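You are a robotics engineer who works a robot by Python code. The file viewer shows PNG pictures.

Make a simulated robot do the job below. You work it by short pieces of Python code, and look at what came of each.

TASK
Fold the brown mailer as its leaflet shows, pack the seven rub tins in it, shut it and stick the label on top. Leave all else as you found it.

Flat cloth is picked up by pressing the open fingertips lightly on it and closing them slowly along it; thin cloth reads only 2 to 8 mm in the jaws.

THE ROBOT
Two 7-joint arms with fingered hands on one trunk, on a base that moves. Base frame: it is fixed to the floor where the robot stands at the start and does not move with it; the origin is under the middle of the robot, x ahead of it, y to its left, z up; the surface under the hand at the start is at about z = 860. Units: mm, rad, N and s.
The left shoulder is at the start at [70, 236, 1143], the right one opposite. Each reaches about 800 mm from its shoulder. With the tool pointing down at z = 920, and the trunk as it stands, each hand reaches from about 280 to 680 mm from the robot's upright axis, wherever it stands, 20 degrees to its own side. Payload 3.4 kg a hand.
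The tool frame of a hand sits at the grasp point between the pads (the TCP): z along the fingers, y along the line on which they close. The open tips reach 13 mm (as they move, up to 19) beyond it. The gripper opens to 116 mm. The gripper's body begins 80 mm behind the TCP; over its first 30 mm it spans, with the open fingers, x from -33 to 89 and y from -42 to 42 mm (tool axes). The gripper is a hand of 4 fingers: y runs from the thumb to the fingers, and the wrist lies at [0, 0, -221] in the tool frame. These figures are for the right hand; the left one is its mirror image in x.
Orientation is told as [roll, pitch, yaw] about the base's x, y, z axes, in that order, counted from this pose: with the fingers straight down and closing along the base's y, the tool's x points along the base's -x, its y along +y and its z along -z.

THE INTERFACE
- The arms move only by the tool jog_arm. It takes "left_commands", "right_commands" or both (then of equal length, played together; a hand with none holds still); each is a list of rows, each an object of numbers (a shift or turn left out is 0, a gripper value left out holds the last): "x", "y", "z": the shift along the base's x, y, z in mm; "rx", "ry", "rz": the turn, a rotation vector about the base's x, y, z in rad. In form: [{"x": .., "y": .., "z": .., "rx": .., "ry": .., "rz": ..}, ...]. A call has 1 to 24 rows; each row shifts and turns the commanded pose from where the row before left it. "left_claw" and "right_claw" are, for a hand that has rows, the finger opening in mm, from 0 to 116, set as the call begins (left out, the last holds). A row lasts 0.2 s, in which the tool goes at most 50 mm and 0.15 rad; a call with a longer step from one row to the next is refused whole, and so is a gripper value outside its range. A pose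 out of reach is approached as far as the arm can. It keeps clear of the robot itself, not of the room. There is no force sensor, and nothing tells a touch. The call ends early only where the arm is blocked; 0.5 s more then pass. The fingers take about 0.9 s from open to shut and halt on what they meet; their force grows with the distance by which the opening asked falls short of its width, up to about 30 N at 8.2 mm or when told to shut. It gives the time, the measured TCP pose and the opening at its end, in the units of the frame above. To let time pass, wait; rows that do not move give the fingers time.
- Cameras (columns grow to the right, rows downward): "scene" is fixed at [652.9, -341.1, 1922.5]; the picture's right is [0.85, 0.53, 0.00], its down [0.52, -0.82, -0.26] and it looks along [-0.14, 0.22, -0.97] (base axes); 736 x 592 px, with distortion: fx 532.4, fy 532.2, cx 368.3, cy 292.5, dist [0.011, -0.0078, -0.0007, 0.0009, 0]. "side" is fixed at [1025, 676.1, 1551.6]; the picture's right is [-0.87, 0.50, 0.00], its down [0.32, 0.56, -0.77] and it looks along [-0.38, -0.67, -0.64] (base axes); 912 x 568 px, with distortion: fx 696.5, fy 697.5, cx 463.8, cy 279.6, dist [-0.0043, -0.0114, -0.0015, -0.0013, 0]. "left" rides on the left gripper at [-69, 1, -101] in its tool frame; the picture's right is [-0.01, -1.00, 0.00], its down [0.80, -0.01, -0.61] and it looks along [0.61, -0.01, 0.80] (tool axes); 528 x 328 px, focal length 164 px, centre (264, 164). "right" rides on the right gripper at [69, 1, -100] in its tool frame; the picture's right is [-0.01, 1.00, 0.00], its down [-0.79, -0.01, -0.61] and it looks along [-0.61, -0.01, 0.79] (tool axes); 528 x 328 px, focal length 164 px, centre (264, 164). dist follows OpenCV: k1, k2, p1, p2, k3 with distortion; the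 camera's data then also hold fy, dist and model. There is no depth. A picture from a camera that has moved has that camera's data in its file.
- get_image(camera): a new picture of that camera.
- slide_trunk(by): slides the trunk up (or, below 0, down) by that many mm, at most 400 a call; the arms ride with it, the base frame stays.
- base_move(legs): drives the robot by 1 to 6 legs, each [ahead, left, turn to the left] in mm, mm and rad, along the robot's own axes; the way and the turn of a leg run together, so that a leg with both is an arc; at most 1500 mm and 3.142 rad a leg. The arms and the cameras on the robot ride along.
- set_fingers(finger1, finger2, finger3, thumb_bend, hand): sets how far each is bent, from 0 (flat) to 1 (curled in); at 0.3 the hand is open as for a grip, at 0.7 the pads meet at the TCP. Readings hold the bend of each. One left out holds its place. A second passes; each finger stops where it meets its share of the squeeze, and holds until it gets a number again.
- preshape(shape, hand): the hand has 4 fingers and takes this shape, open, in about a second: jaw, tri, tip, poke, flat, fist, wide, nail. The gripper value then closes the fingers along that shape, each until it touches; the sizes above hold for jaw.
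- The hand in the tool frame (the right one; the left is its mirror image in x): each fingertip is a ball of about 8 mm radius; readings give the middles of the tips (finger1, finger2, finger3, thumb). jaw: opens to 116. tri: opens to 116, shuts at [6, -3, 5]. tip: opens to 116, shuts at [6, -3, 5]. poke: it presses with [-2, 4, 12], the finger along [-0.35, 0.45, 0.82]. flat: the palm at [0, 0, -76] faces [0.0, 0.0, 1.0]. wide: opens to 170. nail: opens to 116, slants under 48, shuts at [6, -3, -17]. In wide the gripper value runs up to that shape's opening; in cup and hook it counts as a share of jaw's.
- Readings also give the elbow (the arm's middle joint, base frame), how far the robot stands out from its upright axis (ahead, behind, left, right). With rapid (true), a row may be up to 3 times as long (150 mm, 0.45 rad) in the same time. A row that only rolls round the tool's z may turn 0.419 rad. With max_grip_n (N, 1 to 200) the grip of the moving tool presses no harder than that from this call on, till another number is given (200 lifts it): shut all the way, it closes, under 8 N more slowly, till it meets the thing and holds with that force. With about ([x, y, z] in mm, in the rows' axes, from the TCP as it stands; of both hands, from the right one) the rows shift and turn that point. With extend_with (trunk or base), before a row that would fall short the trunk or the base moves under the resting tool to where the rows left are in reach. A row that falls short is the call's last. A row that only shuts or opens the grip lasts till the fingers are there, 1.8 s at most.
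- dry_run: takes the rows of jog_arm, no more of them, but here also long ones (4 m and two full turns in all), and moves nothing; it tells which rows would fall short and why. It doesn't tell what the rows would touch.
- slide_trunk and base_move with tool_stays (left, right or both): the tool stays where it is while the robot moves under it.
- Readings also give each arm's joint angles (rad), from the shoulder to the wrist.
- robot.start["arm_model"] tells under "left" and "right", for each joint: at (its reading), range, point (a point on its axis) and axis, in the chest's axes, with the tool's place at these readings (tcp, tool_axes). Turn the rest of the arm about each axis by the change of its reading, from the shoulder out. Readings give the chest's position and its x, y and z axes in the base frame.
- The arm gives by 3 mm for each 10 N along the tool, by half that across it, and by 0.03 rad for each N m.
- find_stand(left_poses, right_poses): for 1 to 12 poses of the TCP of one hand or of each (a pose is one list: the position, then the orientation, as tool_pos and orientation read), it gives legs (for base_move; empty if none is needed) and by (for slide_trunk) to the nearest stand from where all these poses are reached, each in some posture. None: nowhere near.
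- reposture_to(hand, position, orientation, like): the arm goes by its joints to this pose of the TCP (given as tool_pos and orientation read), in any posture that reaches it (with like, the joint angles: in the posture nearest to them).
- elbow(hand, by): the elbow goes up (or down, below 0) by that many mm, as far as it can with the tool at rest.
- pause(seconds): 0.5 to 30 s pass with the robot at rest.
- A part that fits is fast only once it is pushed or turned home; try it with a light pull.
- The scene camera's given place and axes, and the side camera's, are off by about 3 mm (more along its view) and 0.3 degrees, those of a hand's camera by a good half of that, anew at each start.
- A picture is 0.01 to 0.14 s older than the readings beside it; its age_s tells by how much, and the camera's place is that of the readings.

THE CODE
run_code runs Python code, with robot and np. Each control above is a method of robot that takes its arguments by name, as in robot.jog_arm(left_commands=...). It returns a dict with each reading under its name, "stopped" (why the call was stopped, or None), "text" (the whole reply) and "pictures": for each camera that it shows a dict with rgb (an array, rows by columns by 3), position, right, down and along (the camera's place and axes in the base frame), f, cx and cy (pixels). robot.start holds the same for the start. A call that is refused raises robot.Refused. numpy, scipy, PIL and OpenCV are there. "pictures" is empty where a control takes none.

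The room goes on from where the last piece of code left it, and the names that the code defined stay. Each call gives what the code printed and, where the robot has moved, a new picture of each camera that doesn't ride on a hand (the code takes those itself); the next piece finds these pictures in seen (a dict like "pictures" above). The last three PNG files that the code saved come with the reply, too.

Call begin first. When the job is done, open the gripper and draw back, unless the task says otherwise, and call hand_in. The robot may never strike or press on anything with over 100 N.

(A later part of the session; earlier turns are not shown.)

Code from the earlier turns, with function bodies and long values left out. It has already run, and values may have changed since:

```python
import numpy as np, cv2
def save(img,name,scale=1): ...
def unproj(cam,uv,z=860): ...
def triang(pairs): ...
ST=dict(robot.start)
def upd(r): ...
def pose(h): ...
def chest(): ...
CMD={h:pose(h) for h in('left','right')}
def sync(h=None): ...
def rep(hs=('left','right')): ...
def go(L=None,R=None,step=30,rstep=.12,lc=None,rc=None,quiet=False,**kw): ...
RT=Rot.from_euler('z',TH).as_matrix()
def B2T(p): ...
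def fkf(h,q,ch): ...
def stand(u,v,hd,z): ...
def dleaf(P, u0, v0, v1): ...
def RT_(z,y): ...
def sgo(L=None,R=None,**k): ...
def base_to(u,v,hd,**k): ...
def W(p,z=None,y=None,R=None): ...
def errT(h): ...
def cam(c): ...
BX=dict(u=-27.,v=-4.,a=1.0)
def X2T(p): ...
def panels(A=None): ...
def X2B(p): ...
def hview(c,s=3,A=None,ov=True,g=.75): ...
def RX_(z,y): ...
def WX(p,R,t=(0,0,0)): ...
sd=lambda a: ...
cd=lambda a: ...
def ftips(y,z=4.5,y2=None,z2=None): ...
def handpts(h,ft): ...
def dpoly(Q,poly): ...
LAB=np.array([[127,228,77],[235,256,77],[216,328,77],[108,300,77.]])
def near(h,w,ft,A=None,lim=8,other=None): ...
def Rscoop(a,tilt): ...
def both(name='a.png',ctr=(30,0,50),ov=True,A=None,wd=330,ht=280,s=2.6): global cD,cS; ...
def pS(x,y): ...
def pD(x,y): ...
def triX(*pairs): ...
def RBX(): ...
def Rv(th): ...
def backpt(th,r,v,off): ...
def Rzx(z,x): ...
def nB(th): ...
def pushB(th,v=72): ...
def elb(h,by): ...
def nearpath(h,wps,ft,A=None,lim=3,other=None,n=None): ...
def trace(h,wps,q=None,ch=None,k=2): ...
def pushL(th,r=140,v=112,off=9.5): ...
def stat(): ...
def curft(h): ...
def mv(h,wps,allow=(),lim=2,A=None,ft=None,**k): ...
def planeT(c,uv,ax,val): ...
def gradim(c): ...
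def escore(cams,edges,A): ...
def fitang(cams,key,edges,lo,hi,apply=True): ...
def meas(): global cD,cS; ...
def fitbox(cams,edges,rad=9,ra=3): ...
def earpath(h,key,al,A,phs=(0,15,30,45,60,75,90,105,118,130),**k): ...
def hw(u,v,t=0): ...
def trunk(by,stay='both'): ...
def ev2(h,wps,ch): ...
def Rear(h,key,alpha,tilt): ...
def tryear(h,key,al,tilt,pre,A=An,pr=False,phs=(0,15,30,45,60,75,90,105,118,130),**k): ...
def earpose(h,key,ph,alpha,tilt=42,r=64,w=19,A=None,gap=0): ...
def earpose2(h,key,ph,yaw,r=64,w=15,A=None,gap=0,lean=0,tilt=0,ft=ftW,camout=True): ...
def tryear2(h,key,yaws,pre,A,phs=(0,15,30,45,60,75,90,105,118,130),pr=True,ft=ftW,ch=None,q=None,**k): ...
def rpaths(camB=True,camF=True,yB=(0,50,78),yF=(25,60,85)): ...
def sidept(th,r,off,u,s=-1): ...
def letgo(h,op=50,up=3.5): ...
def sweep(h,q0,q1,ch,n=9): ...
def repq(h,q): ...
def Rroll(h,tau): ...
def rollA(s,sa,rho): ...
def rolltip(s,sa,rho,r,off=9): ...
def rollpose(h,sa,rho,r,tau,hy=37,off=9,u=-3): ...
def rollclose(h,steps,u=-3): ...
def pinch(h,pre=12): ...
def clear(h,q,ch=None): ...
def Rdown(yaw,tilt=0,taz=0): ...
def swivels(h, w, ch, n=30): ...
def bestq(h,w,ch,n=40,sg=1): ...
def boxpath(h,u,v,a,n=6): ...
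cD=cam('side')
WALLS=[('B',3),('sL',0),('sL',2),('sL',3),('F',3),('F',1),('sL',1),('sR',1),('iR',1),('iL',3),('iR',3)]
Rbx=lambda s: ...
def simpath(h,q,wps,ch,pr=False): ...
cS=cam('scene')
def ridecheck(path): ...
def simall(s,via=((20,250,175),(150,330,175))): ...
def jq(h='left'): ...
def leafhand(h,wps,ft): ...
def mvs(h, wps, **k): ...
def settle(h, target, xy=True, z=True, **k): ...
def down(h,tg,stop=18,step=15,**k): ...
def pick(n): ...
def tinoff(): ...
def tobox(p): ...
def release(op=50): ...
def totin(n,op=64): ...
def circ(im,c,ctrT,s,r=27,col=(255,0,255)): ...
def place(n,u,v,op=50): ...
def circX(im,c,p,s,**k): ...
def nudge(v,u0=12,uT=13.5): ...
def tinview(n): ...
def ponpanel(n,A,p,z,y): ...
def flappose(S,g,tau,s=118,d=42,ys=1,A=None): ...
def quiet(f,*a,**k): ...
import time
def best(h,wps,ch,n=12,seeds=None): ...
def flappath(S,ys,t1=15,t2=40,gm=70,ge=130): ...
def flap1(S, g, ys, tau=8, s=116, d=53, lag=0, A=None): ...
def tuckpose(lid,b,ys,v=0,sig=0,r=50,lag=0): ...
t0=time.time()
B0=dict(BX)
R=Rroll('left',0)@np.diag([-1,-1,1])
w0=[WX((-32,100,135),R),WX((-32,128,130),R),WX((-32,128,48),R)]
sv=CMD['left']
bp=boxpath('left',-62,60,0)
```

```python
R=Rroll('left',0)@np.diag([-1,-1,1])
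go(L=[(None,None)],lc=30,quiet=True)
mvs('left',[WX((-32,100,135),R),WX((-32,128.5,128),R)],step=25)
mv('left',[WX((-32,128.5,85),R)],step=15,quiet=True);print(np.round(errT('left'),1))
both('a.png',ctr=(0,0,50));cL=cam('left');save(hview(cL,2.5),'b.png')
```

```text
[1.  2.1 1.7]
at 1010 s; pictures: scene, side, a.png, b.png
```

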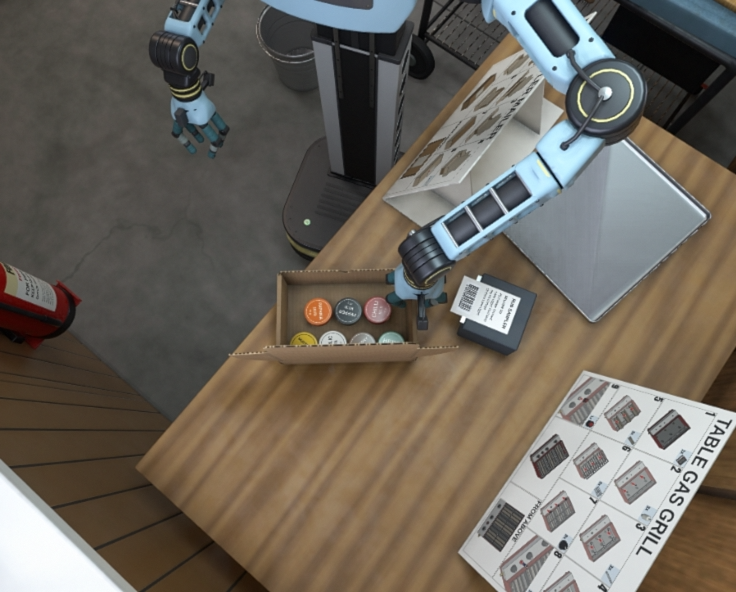

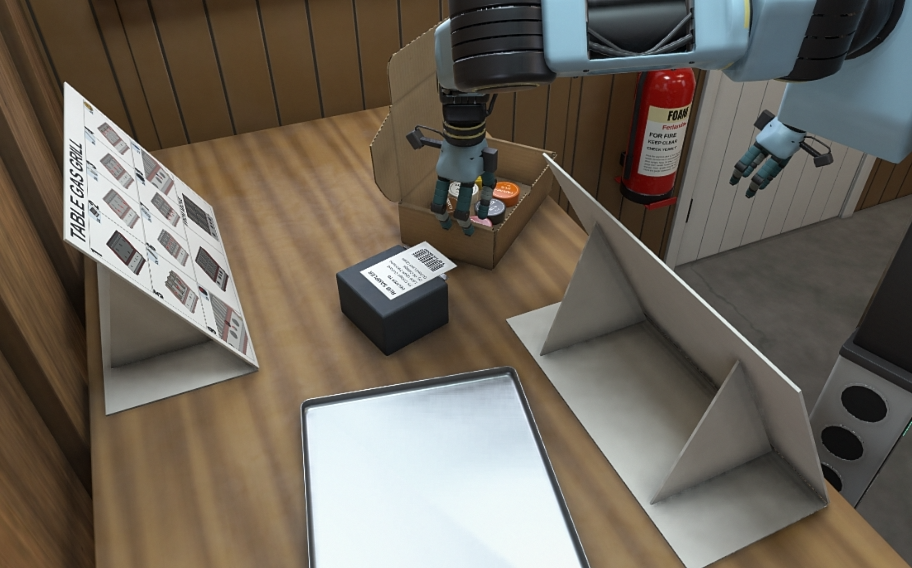

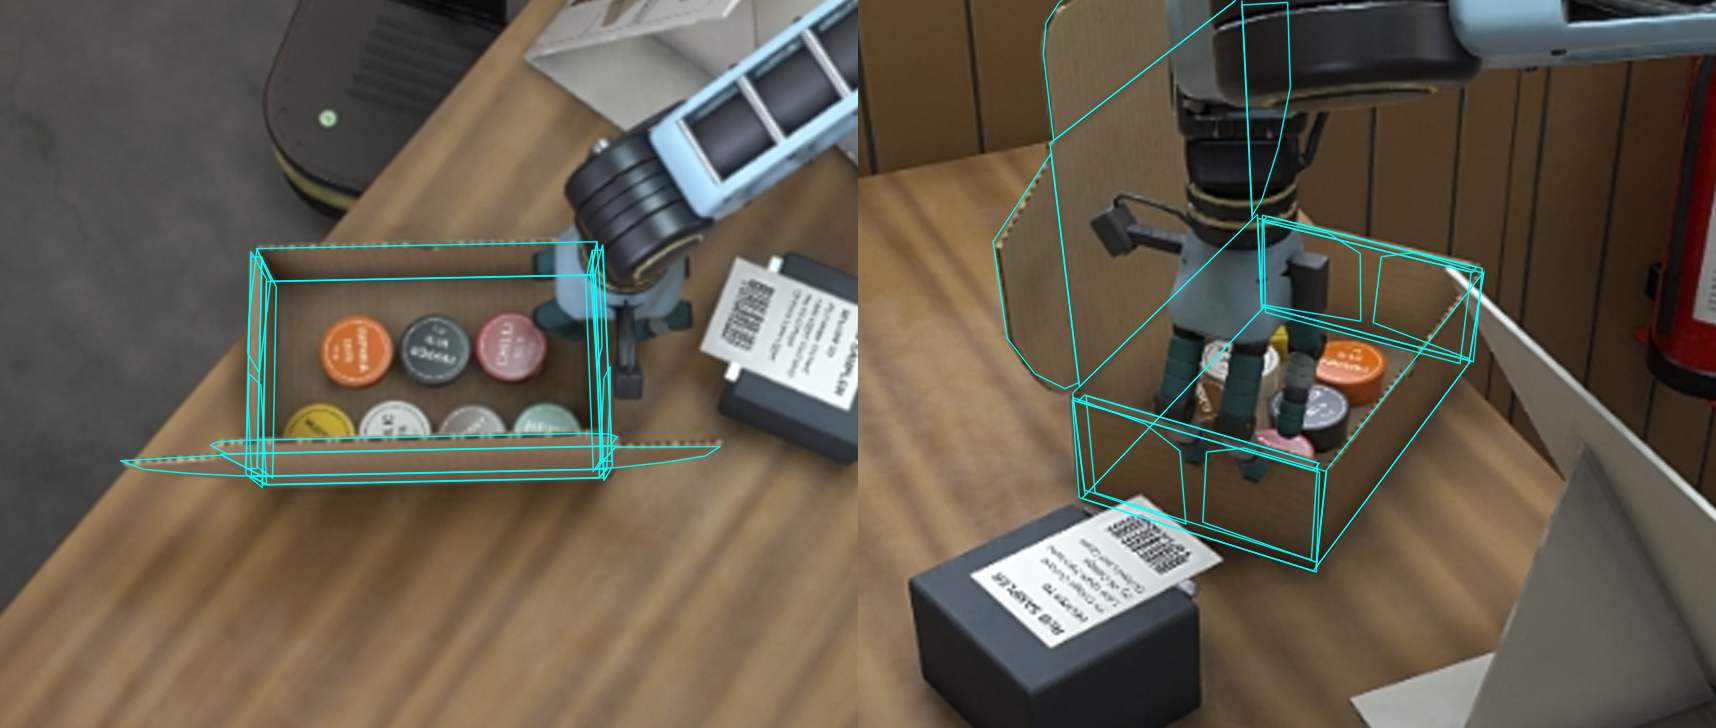

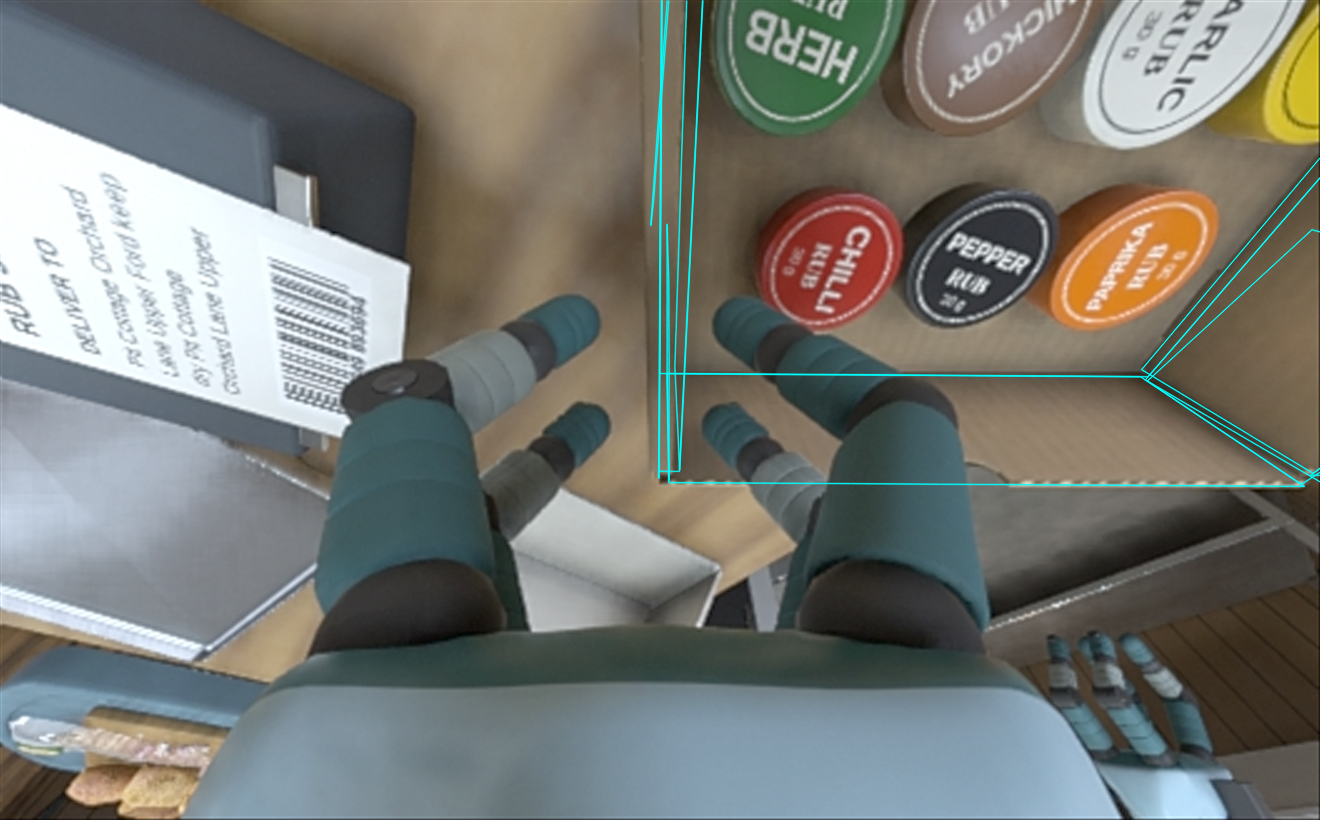

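```python
cLab1=cL
mv('left',[WX((-32,128.5,48),R)],step=10,quiet=True)
pinch('left',18);print(ST['left_opening'],np.round(np.array(ST['left_fingertips']),1).tolist())
bp=boxpath('left',-62,60,0,n=6)
for i,(w,b) in enumerate(bp):
    BX.update(b);assert sgo(L=[w],step=7,rstep=.03,quiet=True)
    if i==2:
        both('b.png',ctr=(0,0,50));print(clear('left',jq('left')))
rep(['left']);both('a.png',ctr=(0,0,50))
```

```text
5.9 [[-18.7, 8.8, 4.0], [18.8, 8.7, 4.4], [18.5, -10.6, 3.7], [-19.6, -8.7, 4.6]]
('leaf', 39)
left p [437.5 -80.9 909.2] o [0.006, -0.003, -0.114] err [0.7 1.1 1.2] [ 0.006 -0.004 -0.009] open 5.9 q [ 1.46  0.66 -2.07  1.78 -1.8   1.04  0.85] elb [ 635.   91. 1291.]
at 1024 s; pictures: scene, side, b.png, a.png
```

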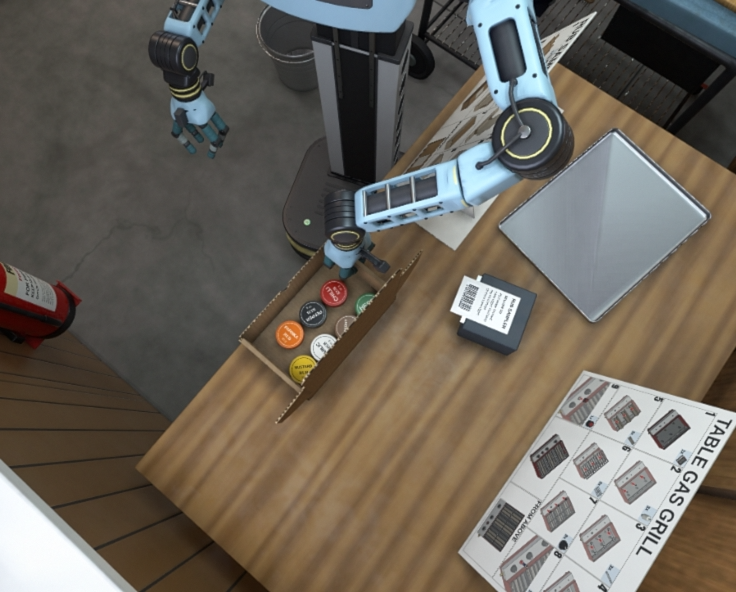

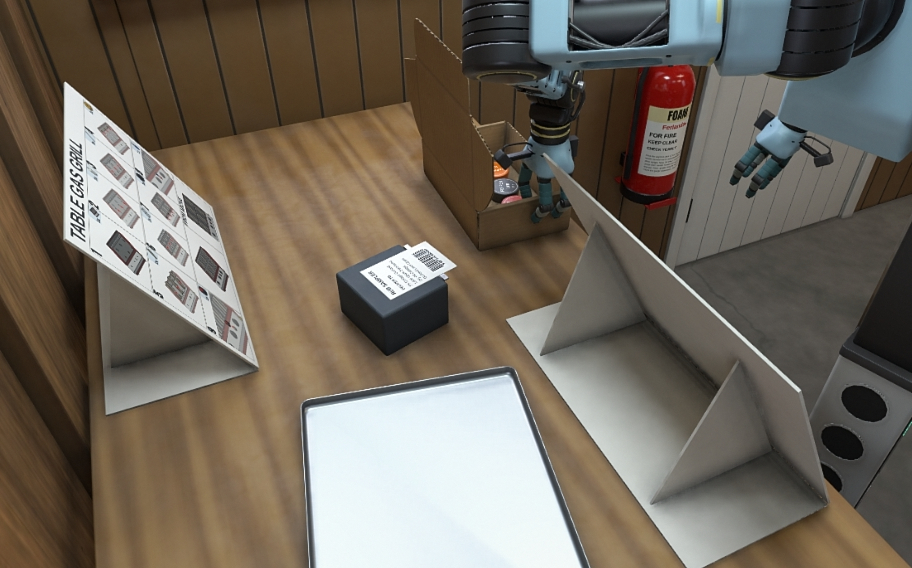

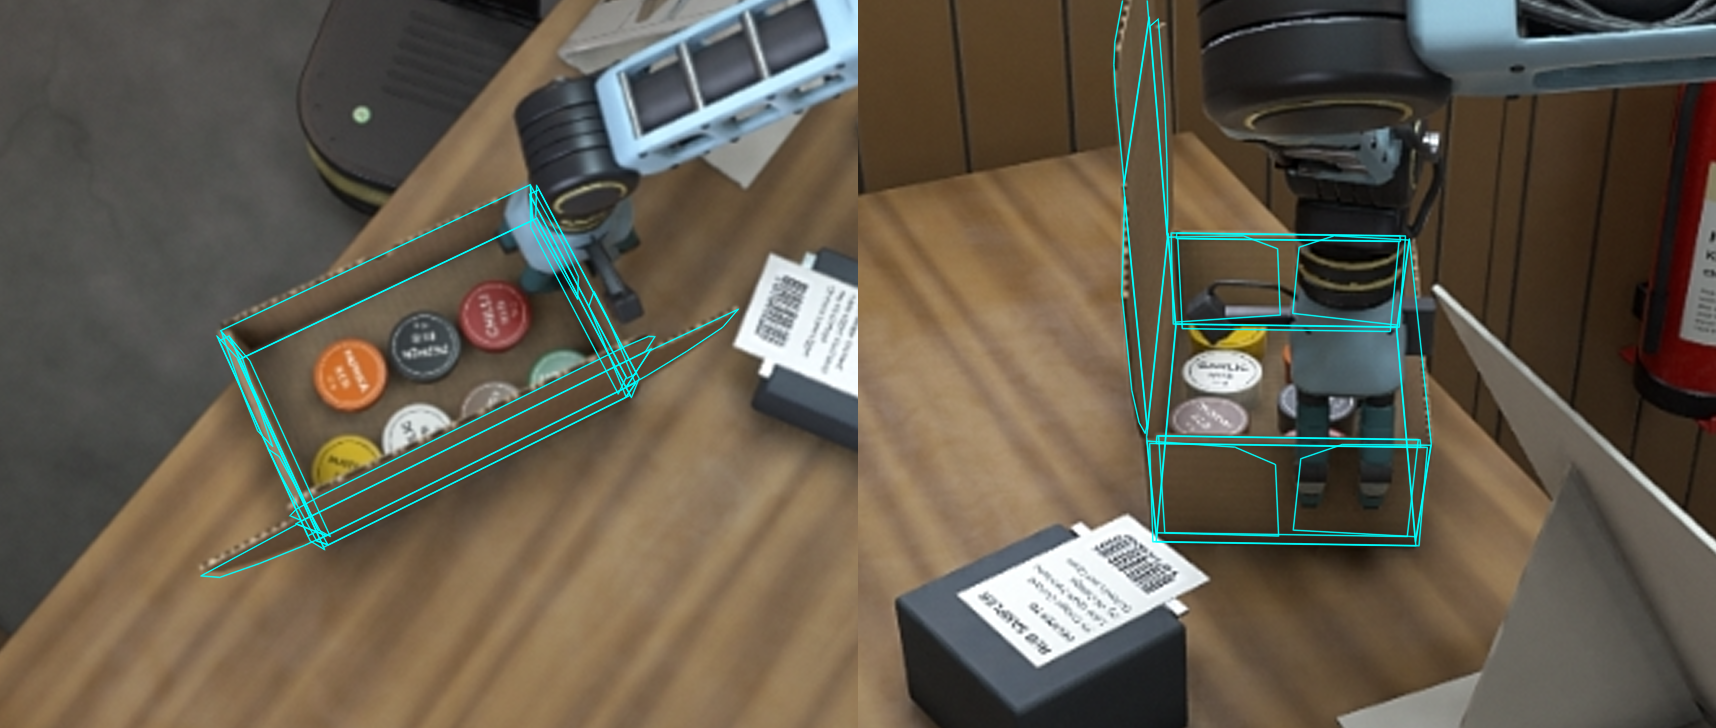

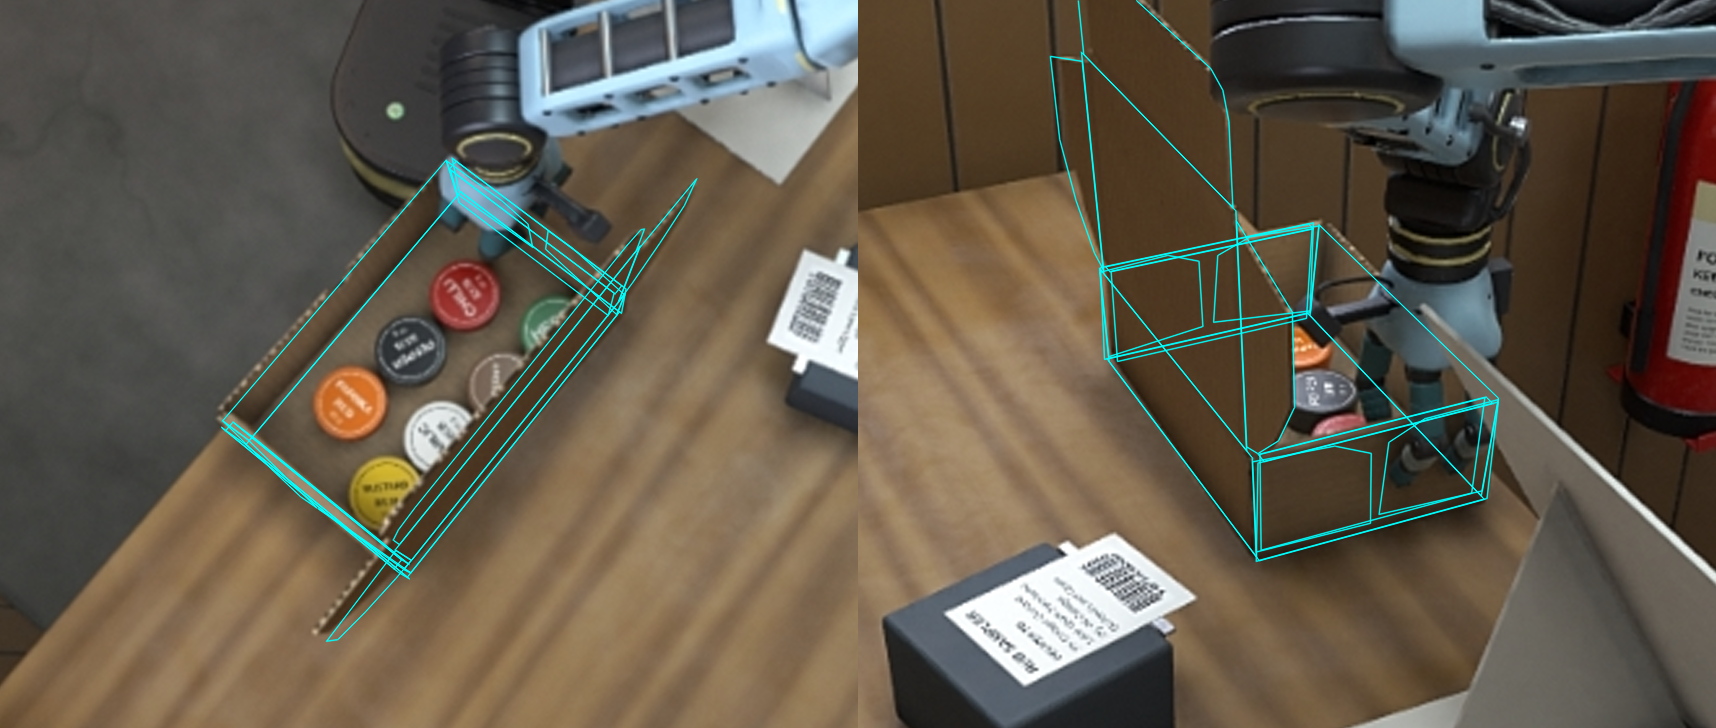

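```python
letgo('left',op=32,up=0)
R=CMD['left'][1]
mv('left',[WX((-32,128.5,100),R)],step=15,quiet=True,allow=('sL','iL','rL'))
mvs('left',[WX((-70,128.5,170),R),WX((-150,100,230),R)],step=30)
both('a.png',ctr=(0,0,80));fitbox([cS,cD],WALLS,6,3);both('a.png',ctr=(0,0,80));rep()
print(np.round(B2T(pose('right')[0])),np.round(RT.T@pose('right')[1],2))
z=ST['chest position'][2]
ridecheck([(-382,532,-70,z),(-450,500,-70,z),(-540,470,-70,z),(-540,300,-70,z),(-540,200,-70,z),(-540,200,-45,z),(-540,200,-20,z),(-540,200,0,z),(-540,130,0,z),(-480,130,0,z)])
```

```text
box {'u': -62.4, 'v': 62.3, 'a': -1.3}
left p [ 315.7  -96.2 1091. ] o [0.003, -0.002, -0.107] err [-0.8  1.8  1. ] [ 0.003 -0.002 -0.002] open 33.0 q [ 1.77  0.42 -1.81  1.87 -1.44  1.37  1.06] elb [ 580.   46. 1371.]
right p [ 15.5 -19.  866.6] o [0.095, -0.294, -1.328] err [ 0.   0.  -1.4] [-0.003  0.    -0.   ] open 29.8 q [-0.83  0.03  0.09  2.35  0.2  -1.24 -1.65] elb [ -79.  340. 1118.]
[-520.  207.    7.] [[-0.33  0.93  0.19]
 [ 0.9   0.36 -0.24]
 [-0.29  0.09 -0.95]]
(-382, 532, -70) [('leaf', 177), 'hand-leaf 226', [], ('tab', 331), 'hand-leaf 366', []]
(-450, 500, -70) [('leaf', 196), 'hand-leaf 292', [], ('tab', 398), 'hand-leaf 440', []]
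(-540, 470, -70) [('lid', 234), 'hand-leaf 372', [], ('tab', 486), 'hand-leaf 535', []]
(-540, 300, -70) [('lid', 208), 'hand-leaf 485', [], ('sill', 367), 'hand-leaf 607', []]
(-540, 200, -70) [('sill', 173), 'hand-leaf 564', [], ('sill', 267), 'hand-leaf 666', []]
(-540, 200, -45) [('lid', 189), 'hand-leaf 416', [], ('sill', 216), 'hand-leaf 590', []]
(-540, 200, -20) [('lid', 187), 'hand-leaf 235', [], ('tab', 209), 'hand-leaf 482', []]
(-540, 200, 0) [('leaf', 143), 'hand-leaf 140', [], ('tab', 119), 'hand-leaf 378', []]
(-540, 130, 0) [('leaf', 177), 'hand-leaf 181', [], ('tab', 119), 'hand-leaf 443', []]
(-480, 130, 0) [('lid', 137), 'hand-leaf 146', [], ('tab', 72), 'hand-leaf 427', []]
at 1030 s; pictures: scene, side, a.png
```

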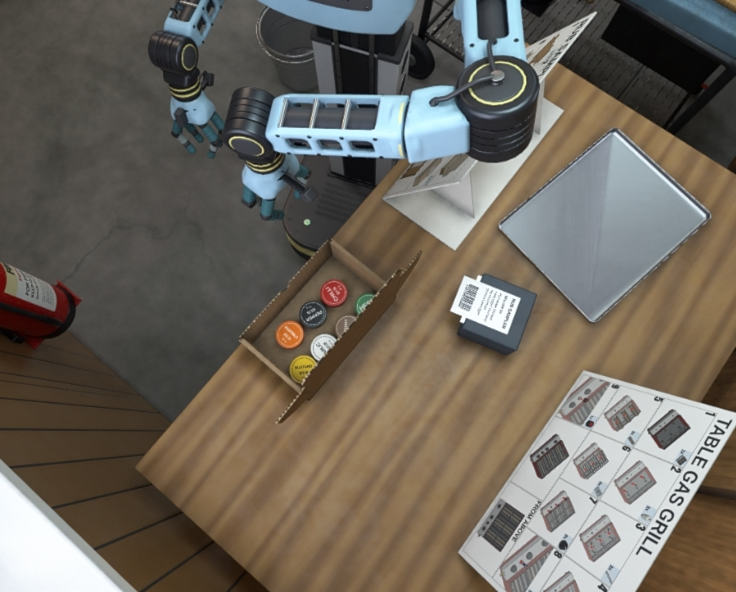

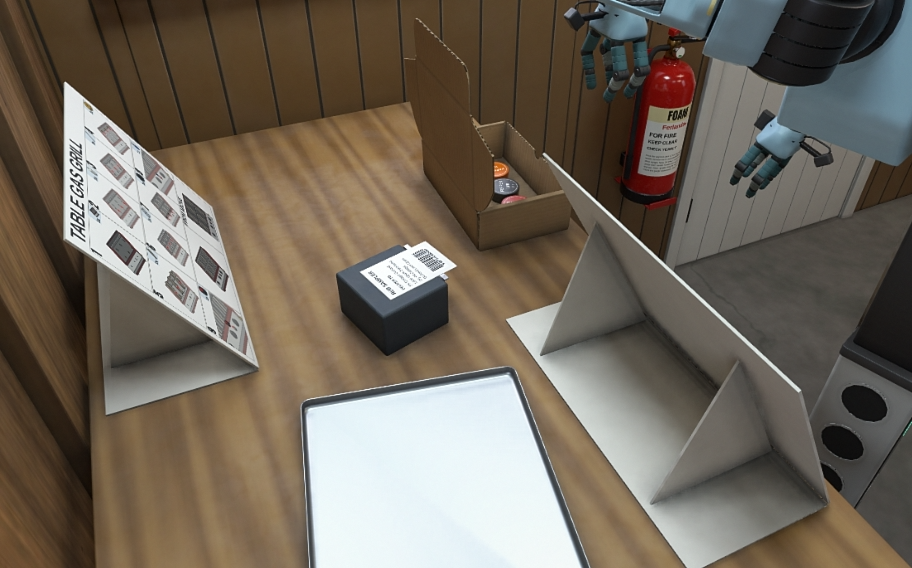

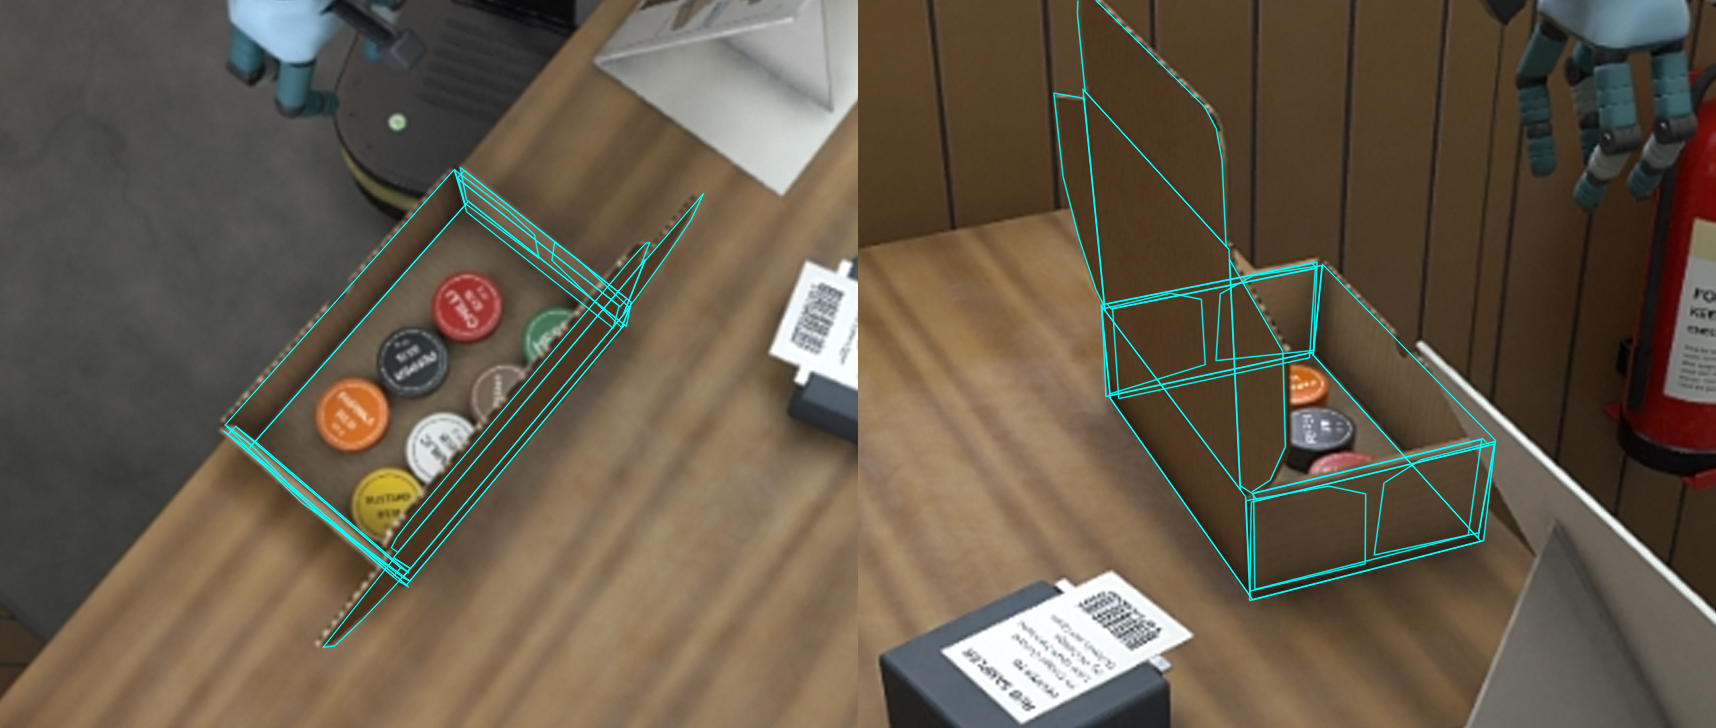

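```python
for a,b in[((68,303),(655,195)),((10,285),(668,105))]:
    print(triang([(cS,a),(cD,b)]) if False else '')
def tri2(c1,p1,c2,p2):
    A=np.zeros((3,3));b=np.zeros(3);L=[]
    for c,p in((c1,p1),(c2,p2)):
        o=np.array(c['position'],float);d=np.array(unproj(c,p,500)).ravel()-o;d/=np.linalg.norm(d);M=np.eye(3)-np.outer(d,d);A+=M;b+=M@o;L.append((o,M))
    x=np.linalg.solve(A,b);return B2T(x),np.linalg.norm(L[0][1]@(x-L[0][0]))*2
print(tri2(cS,(55,312),cD,(650,190)))
z=ST['chest position'][2]
P=[(-382,532,-70,z),(-520,480,-70,z),(-520,340,-70,z),(-520,340,-50,z),(-520,340,-35,z),(-520,200,-35,z),(-520,200,0,z),(-520,130,0,z)]
ridecheck(P)
for s in P:
    p,R,pts,_=fkf('right',jq('right'),stand(*s));print(s[:3],np.round(B2T(p)),np.round(B2T(pts[3])))
```

```text
(array([-755.23362004, -330.66072724, -390.20218248]), np.float64(16.990652792436784))
(-382, 532, -70) [('leaf', 177), 'hand-leaf 226', [], ('tab', 331), 'hand-leaf 366', []]
(-520, 480, -70) [('leaf', 227), 'hand-leaf 352', [], ('tab', 467), 'hand-leaf 513', []]
(-520, 340, -70) [('lid', 197), 'hand-leaf 444', [], ('sill', 406), 'hand-leaf 569', []]
(-520, 340, -50) [('lid', 200), 'hand-leaf 324', [], ('tab', 357), 'hand-leaf 497', []]
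(-520, 340, -35) [('lid', 198), 'hand-leaf 216', [], ('tab', 271), 'hand-leaf 430', []]
(-520, 200, -35) [('lid', 183), 'hand-leaf 334', [], ('sill', 212), 'hand-leaf 540', []]
(-520, 200, 0) [('leaf', 127), 'hand-leaf 130', [], ('tab', 102), 'hand-leaf 371', []]
(-520, 130, 0) [('lid', 164), 'hand-leaf 168', [], ('tab', 102), 'hand-leaf 437', []]
(-382, 532, -70) [-522.  212.   10.] [-652.  555.  261.]
(-520, 480, -70) [-660.  160.   10.] [-790.  503.  261.]
(-520, 340, -70) [-660.   20.   10.] [-790.  363.  261.]
(-520, 340, -50) [-543.   -8.   10.] [-781.  269.  261.]
(-520, 340, -35) [-452.   -2.   10.] [-754.  204.  261.]
(-520, 200, -35) [-452. -142.   10.] [-754.   64.  261.]
(-520, 200, 0) [-268.  -41.   10.] [-634.  -46.  261.]
(-520, 130, 0) [-268. -111.   10.] [-634. -116.  261.]
at 1030 s; pictures: none, as the robot has not moved
```

```python
base_to(-520,480,-70)
base_to(-520,340,-35)
base_to(-520,200,0)
base_to(-520,135,0)
stat()
```

```text
stand [-517.  480.] -69.8 [46.9, 248.7, 1326.7]
left p [ 174.5 -133.  1092.5] o [0.003, -0.002, -0.107] err [0. 0. 0.] [0. 0. 0.] open 33.0 q [ 1.77  0.42 -1.81  1.86 -1.44  1.37  1.06] elb [ 440.    9. 1372.]
right p [-126.7  -55.7  866.6] o [0.097, -0.294, -1.326] err [0. 0. 0.] [0. 0. 0.] open 29.8 q [-0.83  0.03  0.09  2.35  0.21 -1.24 -1.65] elb [-220.  297. 1122.]
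stand [-518.  342.] -35.1 [29.9, 110.0, 1325.4]
left p [ 353.3 -130.5 1092.3] o [0.001, 0.001, 0.504] err [0. 0. 0.] [0. 0. 0.] open 33.0 q [ 1.77  0.42 -1.81  1.86 -1.44  1.37  1.06] elb [ 486.  137. 1371.]
right p [  61.4 -239.1  868.9] o [0.097, -0.292, -0.719] err [0. 0. 0.] [0. 0. 0.] open 29.8 q [-0.83  0.03  0.09  2.35  0.2  -1.24 -1.65] elb [-218.    3. 1120.]
stand [-520.  196.] 0.0 [14.4, -31.7, 1326.3]
left p [ 415.9  -42.6 1091.7] o [0.002, -0.001, 1.113] err [0. 0. 0.] [0. 0. 0.] open 33.0 q [ 1.77  0.42 -1.81  1.86 -1.44  1.37  1.06] elb [ 372.  252. 1371.]
right p [ 239.4 -298.5  867. ] o [0.097, -0.291, -0.107] err [0. 0. 0.] [0. 0. 0.] open 29.8 q [-0.83  0.03  0.09  2.35  0.2  -1.24 -1.65] elb [-124. -261. 1120.]
stand [-520.  139.] -0.2 [6.7, -89.1, 1326.9]
left p [ 409.9 -100.6 1092.9] o [0.001, 0.0, 1.115] err [0. 0. 0.] [0. 0. 0.] open 33.0 q [ 1.77  0.42 -1.81  1.86 -1.44  1.37  1.06] elb [ 364.  193. 1374.]
right p [ 231.9 -357.7  867.9] o [0.094, -0.292, -0.106] err [0. 0. 0.] [0. 0. 0.] open 29.8 q [-0.83  0.03  0.09  2.35  0.2  -1.24 -1.65] elb [-132. -324. 1117.]
leafS 0.0 0.0 (0.98); leafD -0.1 -0.1 (1.01); disp -0.0 0.0 (1.03); grill -0.0 -0.0 (0.99); tray -0.0 0.1 (0.25)
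at 1040 s; pictures: scene, side
```

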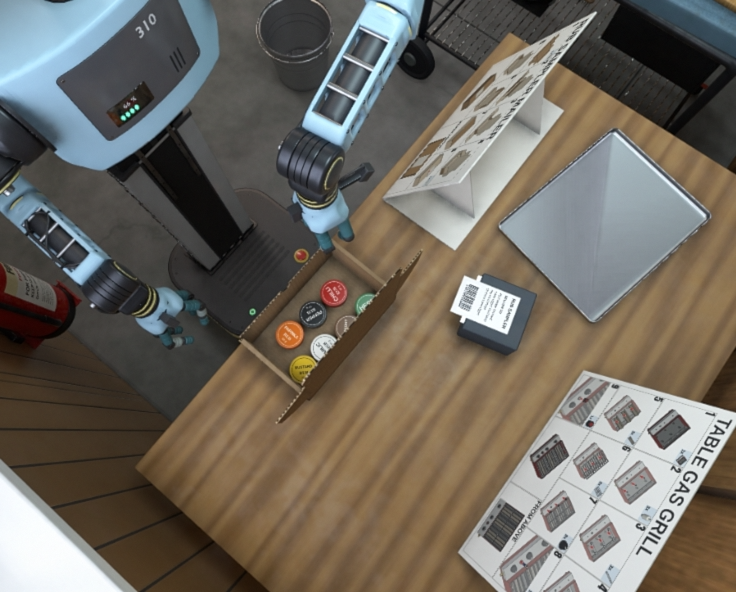

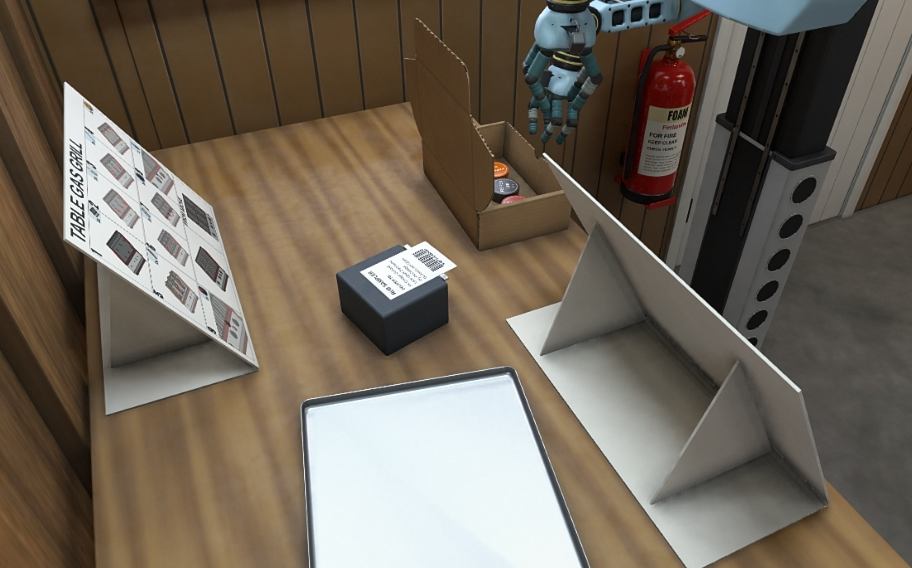

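```python
def Rhold(h,ys):
    s=.15 if h=='right' else -.15
    return RX_((sd(4),s,-1),(ys,0,0))
pR=B2T(pose('right')[0])
wR=[W((pR[0],pR[1],130),R=pose('right')[1]),WX((-140,-80,150),Rhold('right',-1)),WX((-84,-55,110),Rhold('right',-1)),WX((-83,-55,50),Rhold('right',-1))]
trace('right',wR,k=4)
LIDCHK=False
for st in[(-520,139,0,1327),(-490,139,0,1327),(-490,139,0,1400),(-490,139,0,1270)]:
    ch=stand(*st);print(st)
    for ys in(1,-1): print('  flap',ys,best('left',[flap1('L',g,ys,14 if ys<0 else 12-g/13) for g in np.linspace(0,130,11)],ch))
LIDCHK=True
```

```text
[-0.84  0.03  0.1   2.44  0.21 -1.32 -1.64] True ('tab', 119) [-638. -110.  263.]
    [-0.61  1.21  0.05  2.44  1.   -1.23 -0.84] False ('sill', 4) [-485. -355.  375.]
    [ 1.    1.45 -1.56  2.44  1.11 -1.06 -0.94] False ('wall', 16) [-404. -366.  435.]
    [ 1.44  1.32 -1.95  2.44  1.15 -1.08 -1.18] False ('wall', 25) [-363. -357.  445.]
    [ 1.6   1.19 -2.06  2.44  1.19 -1.09 -1.43] False ('wall', 40) [-328. -342.  458.]
    [ 1.64  1.06 -2.05  2.42  1.22 -1.11 -1.7 ] True ('wall', 57) [-299. -325.  466.]
    [ 1.51  0.83 -2.05  2.09  1.21 -0.98 -1.75] True ('wall', 100) [-252. -282.  443.]
    [ 1.43  0.77 -2.08  2.    1.14 -0.91 -1.74] True ('tab', 81) [-246. -272.  424.]
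(-520, 139, 0, 1327)
  flap 1 (0.41, ('leaf', 2), [1.39, 0.48, -1.47, 1.21, 1.61, -1.44, -2.45], [1.42, 0.14, -1.5, 1.25, 1.42, -1.6, 0.21])
  flap -1 (0.09, ('leaf', 37), [1.17, 0.44, -1.09, 1.22, -1.79, 1.6, -2.48], [1.07, 0.02, -1.1, 1.35, -2.39, 1.92, 0.16])
(-490, 139, 0, 1327)
  flap 1 (0.33, ('leaf', 2), [1.34, 0.57, -1.41, 1.41, 1.56, -1.46, -2.35], [1.33, 0.19, -1.42, 1.42, 1.34, -1.67, 0.3])
  flap -1 (0.02, ('leaf', 37), [1.11, 0.52, -1.07, 1.41, -1.79, 1.61, -2.38], [1.0, 0.05, -1.1, 1.5, -2.41, 1.99, 0.22])
(-490, 139, 0, 1400)
  flap 1 (0.44, ('leaf', 2), [1.25, 0.53, -1.49, 1.32, 1.51, -1.31, -2.41], [1.19, 0.17, -1.45, 1.34, 1.21, -1.57, 0.26])
  flap -1 (0.13, ('leaf', 37), [0.98, 0.48, -1.08, 1.32, -1.89, 1.5, -2.46], [0.8, 0.01, -1.04, 1.41, -2.65, 1.88, 0.11])
(-490, 139, 0, 1270)
  flap 1 (0.26, ('leaf', 2), [1.4, 0.57, -1.32, 1.43, 1.59, -1.59, -2.32], [1.44, 0.19, -1.38, 1.43, 1.44, -1.75, 0.32])
  flap -1 (0.0, ('leaf', 37), [1.22, 0.53, -1.07, 1.43, -1.71, 1.7, -2.34], [1.21, 0.08, -1.17, 1.51, -2.16, 2.01, 0.32])
at 1040 s; pictures: none, as the robot has not moved
```

```python
upd(robot.slide_trunk(by=70));sync();rep();print(ST['chest position'],ST['trunk travel left (down, up)'])
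pR=B2T(pose('right')[0]);print(np.round(pR))
R0=pose('right')[1]
wR=[W((-200,-100,110),R=R0),W((-130,-90,130),R=RT_((.3,.2,-1),(-.3,1,0))),WX((-84,-70,120),Rhold('right',-1)),WX((-83,-55,50),Rhold('right',-1))]
trace('right',wR,k=2)
LIDCHK=False
for tau in(0,4):
  print('  flap',tau,best('left',[flap1('L',g,1,tau,lag=g*.08) for g in np.linspace(0,130,11)],chest()),[[x for x in near('left',flap1('L',g,1,tau,lag=g*.08),ftips(7),{'dL':g},lim=12) if not x.startswith('dL')] for g in(0,90,115,130)])
LIDCHK=True
```

```text
left p [ 411.3 -102.9 1161. ] o [0.003, 0.0, 1.115] err [0. 0. 0.] [0. 0. 0.] open 33.0 q [ 1.77  0.42 -1.81  1.86 -1.44  1.37  1.06] elb [ 366.  193. 1444.]
right p [ 233.3 -358.6  936.9] o [0.096, -0.292, -0.108] err [0. 0. 0.] [0. 0. 0.] open 29.8 q [-0.83  0.03  0.09  2.36  0.21 -1.24 -1.65] elb [-135. -322. 1189.]
[7.3, -91.6, 1395.3] [-903.0, 37.0]
[-267. -108.   77.]
    [-0.76  0.04  0.09  2.35  0.19 -1.31 -1.63] True ('tab', 147) [-620. -113.  317.]
    [-0.61  0.04  0.07  2.33  0.18 -1.43 -1.6 ] True ('tab', 145) [-585. -114.  295.]
    [-0.43  0.09  0.05  2.26  0.23 -1.53 -1.65] True ('tab', 147) [-541. -126.  276.]
    [-0.24  0.16  0.03  2.14  0.34 -1.6  -1.79] True ('tab', 157) [-489. -145.  267.]
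    [-0.22  0.21 -0.03  2.13  0.38 -1.61 -1.9 ] True ('tab', 156) [-483. -157.  268.]
    [-0.19  0.26 -0.1   2.11  0.4  -1.63 -2.01] True ('tab', 155) [-474. -168.  270.]
    [-0.15  0.3  -0.17  2.1   0.43 -1.64 -2.12] True ('sill', 149) [-464. -178.  272.]
    [-0.1   0.34 -0.25  2.08  0.44 -1.66 -2.23] True ('sill', 142) [-452. -185.  274.]
    [-0.05  0.37 -0.33  2.06  0.46 -1.68 -2.34] True ('sill', 136) [-440. -191.  276.]
    [ 0.    0.39 -0.41  2.03  0.47 -1.7  -2.45] True ('sill', 133) [-426. -194.  279.]
    [ 0.02  0.38 -0.48  1.96  0.44 -1.64 -2.52] True ('tab', 128) [-422. -191.  278.]
    [ 0.02  0.35 -0.53  1.81  0.39 -1.5  -2.54] True ('tab', 81) [-424. -180.  274.]
    [ 0.02  0.35 -0.53  1.81  0.39 -1.5  -2.54] True ('tab', 81) [-424. -180.  274.]
  flap 0 (0.41, ('leaf', 29), [1.28, 0.34, -1.46, 1.08, 1.36, -1.49, -2.42], [1.18, 0.14, -1.36, 1.2, 1.2, -1.59, -0.06]) [[], [], [], ['lid-prox0 12', 'tuck-body 10', 'tuck-prox0 12']]
  flap 4 (0.45, ('leaf', 19), [1.29, 0.38, -1.49, 1.1, 1.44, -1.43, -2.44], [1.22, 0.16, -1.44, 1.26, 1.19, -1.56, 0.01]) [[], [], [], []]
at 1042 s; pictures: scene, side
```

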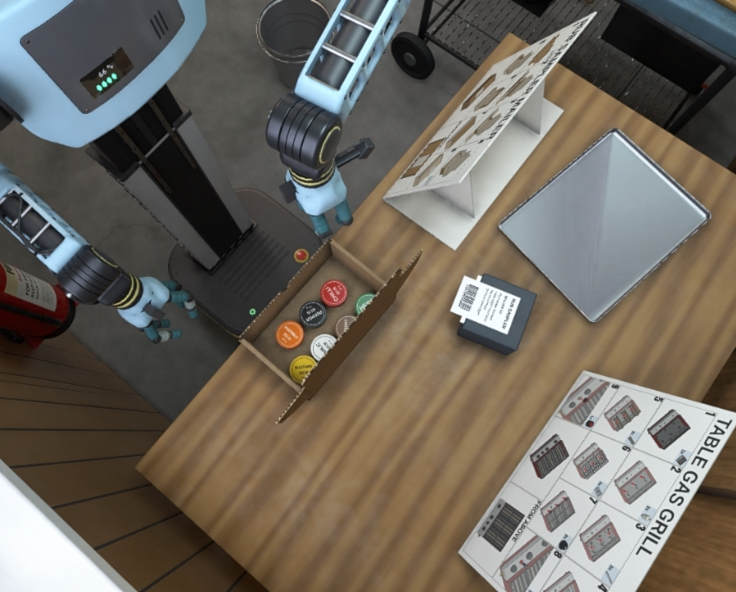

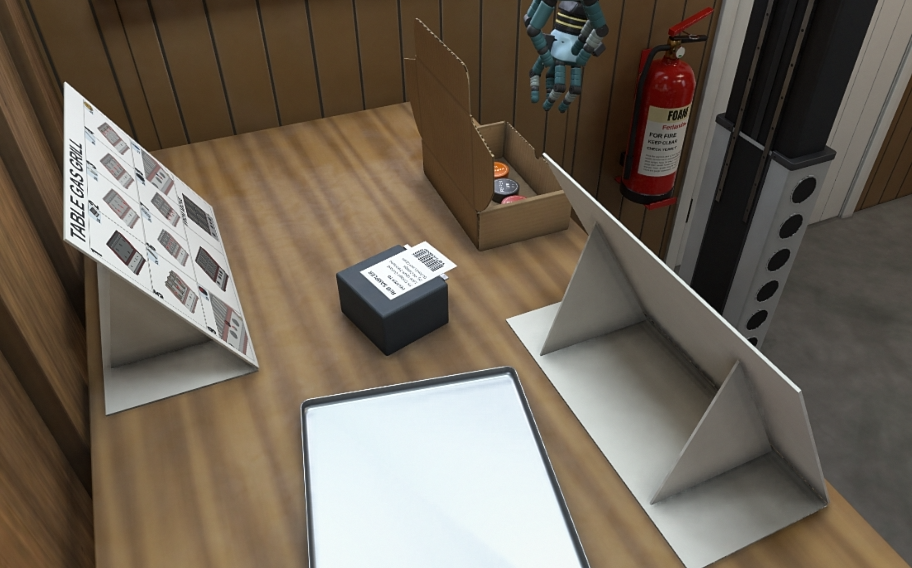

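```python
q0=jq('left');q1=q0.copy();q1[5]=.45;q2=q1.copy();q2[4]+=np.pi;q2[5]=-.45;q2[6]-=np.pi
sweep('left',q0,q1,chest(),4);sweep('left',q1,q2,chest(),5)
print(np.round(B2T(pose('right')[0])))
P,R,_,_=fkf('left',q1,chest())
wps=[fkf('left',q0*(1-f)+q1*f,chest())[:2] for f in(.33,.66,1)]
sgo(L=wps,step=35)
q=jq('left');q2=q.copy();q2[4]+=np.pi;q2[5]*=-1;q2[6]-=np.pi;print(np.round(q2,2))
if abs(q2[4])<2.7 and abs(q2[6])<2.8: repq('left',q2)
```

```text
[-120.  166.  302.] [-0.  0. -1.] wrist [-120.  166.  524.] ('leaf', 199)
    [-110.  100.  313.] [ 0.  -0.3 -1. ] wrist [-120.  166.  524.] ('leaf', 212)
    [-101.   40.  342.] [ 0.1 -0.6 -0.8] wrist [-120.  166.  524.] ('lid', 216)
    [-93.  -8. 389.] [ 0.1 -0.8 -0.6] wrist [-120.  166.  524.] ('lid', 216)
    [-93.  -8. 389.] [ 0.1 -0.8 -0.6] wrist [-120.  166.  524.] ('lid', 216)
    [-123.  -42.  446.] [-0.  -0.9 -0.3] wrist [-120.  166.  524.] ('lid', 216)
    [-87. -49. 479.] [ 0.2 -1.  -0.2] wrist [-120.  166.  524.] ('lid', 216)
    [-54. -31. 446.] [ 0.3 -0.9 -0.4] wrist [-120.  166.  524.] ('lid', 216)
    [-93.  -8. 389.] [ 0.1 -0.8 -0.6] wrist [-120.  166.  524.] ('lid', 216)
[-267. -108.   77.]
left p [ 415.  -275.9 1249.7] o [-0.566, 0.77, 0.886] err [-2.2  1.8  0.3] [ 0.303 -0.102  0.009] open 33.0 q [ 1.53  0.45 -1.58  1.89 -1.65  0.64  1.11] elb [ 365.  202. 1389.]
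[ 1.53  0.45 -1.58  1.89  1.5  -0.64 -2.03]
left p [ 413.4 -275.  1249.8] o [-0.792, 1.063, 0.703] err [0. 0. 0.] [0. 0. 0.] open 33.0 q [ 1.27  0.56 -1.47  1.92  1.62 -0.4  -2.29] elb [ 348.  233. 1322.]
at 1047 s; pictures: scene, side
```

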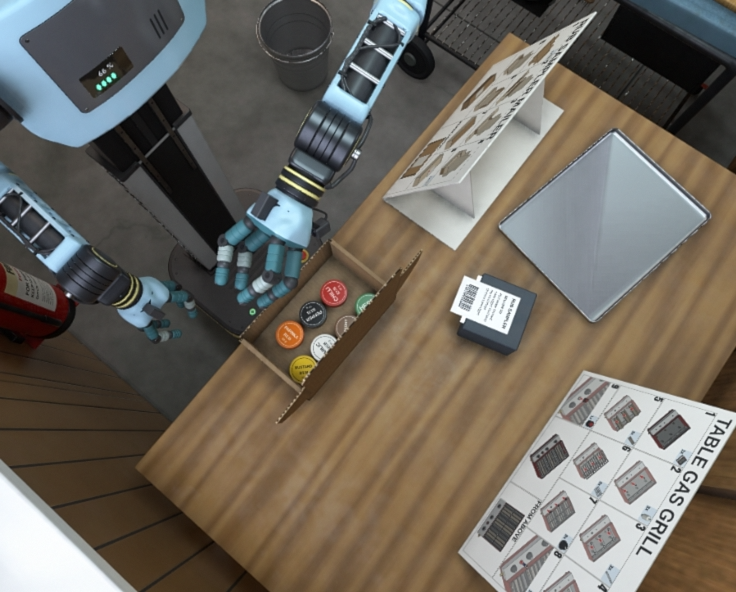

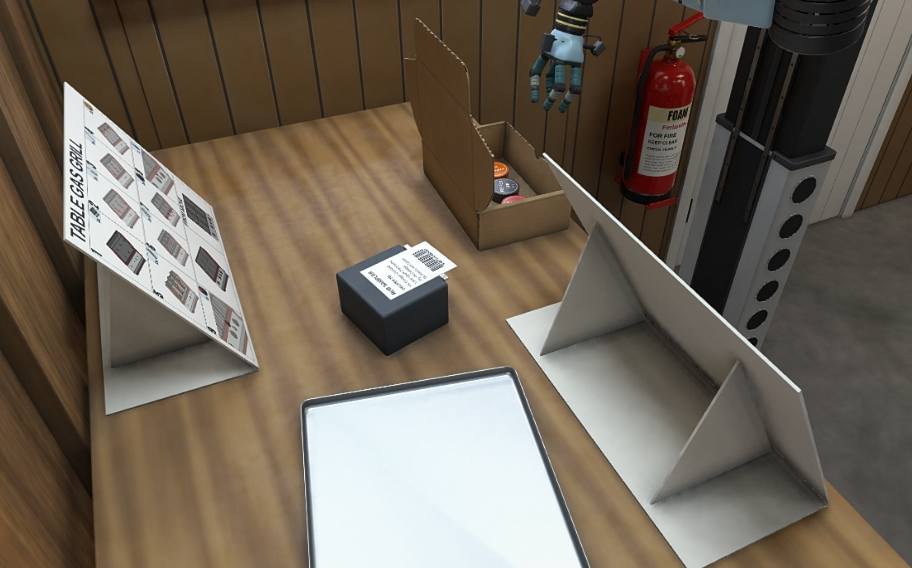

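```python
g0=flap1('L',0,1,2);up=np.array([0,0,1.])
wL=[W((-110,150,320),R=RT_((0,-.3,-1),(-.6,.8,0))),(X2B((-20,191,300)),g0[1]),(g0[0]+up*75,g0[1])]
trace('left',wL,k=5)
mvs('left',wL,step=35);rep(['left'])
go(R=[(None,None)],rc=32,quiet=True)
mvs('right',wR[:3],step=35);rep(['right'])
cL=cam('left');save(hview(cL,2.5),'b.png');both('a.png',ctr=(0,40,120))
```

```text
[ 1.29  0.58 -1.46  1.92  1.68 -0.49 -2.37] True ('lid', 182) [-216.  497.  472.]
    [ 1.45  0.62 -1.5   1.9   1.76 -0.89 -2.58] True ('leaf', 205) [-215.  508.  508.]
    [ 1.59  0.6  -1.6   1.92  1.69 -1.19 -2.71] True ('leaf', 189) [-211.  503.  540.]
    [ 1.65  0.64 -1.67  1.91  1.66 -1.32 -2.43] True ('leaf', 160) [-216.  512.  551.]
    [ 1.67  0.67 -1.73  1.83  1.68 -1.42 -2.1 ] True ('leaf', 139) [-221.  520.  555.]
    [ 1.6   0.46 -1.74  1.33  1.7  -1.44 -2.31] True ('leaf', 88) [-195.  469.  540.]
    [ 1.58  0.39 -1.74  1.18  1.71 -1.44 -2.39] True ('leaf', 86) [-189.  450.  535.]
left p [ 570.2  -31.  1131.5] o [-0.01, 0.332, 1.537] err [ 0.3  1.8 -0.6] [-0.002 -0.001 -0.009] open 33.2 q [ 1.48  0.64 -1.59  1.4   1.73 -1.24 -2.35] elb [ 349.  254. 1372.]
right p [ 362.5 -269.   982.7] o [-0.071, -0.146, 1.447] err [-0.3  0.6  2.7] [ 0.308  0.049 -0.056] open 31.5 q [ 0.03  0.41 -0.46  2.04  0.47 -1.71 -2.5 ] elb [  71. -430. 1140.]
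at 1059 s; pictures: scene, side, b.png, a.png
```

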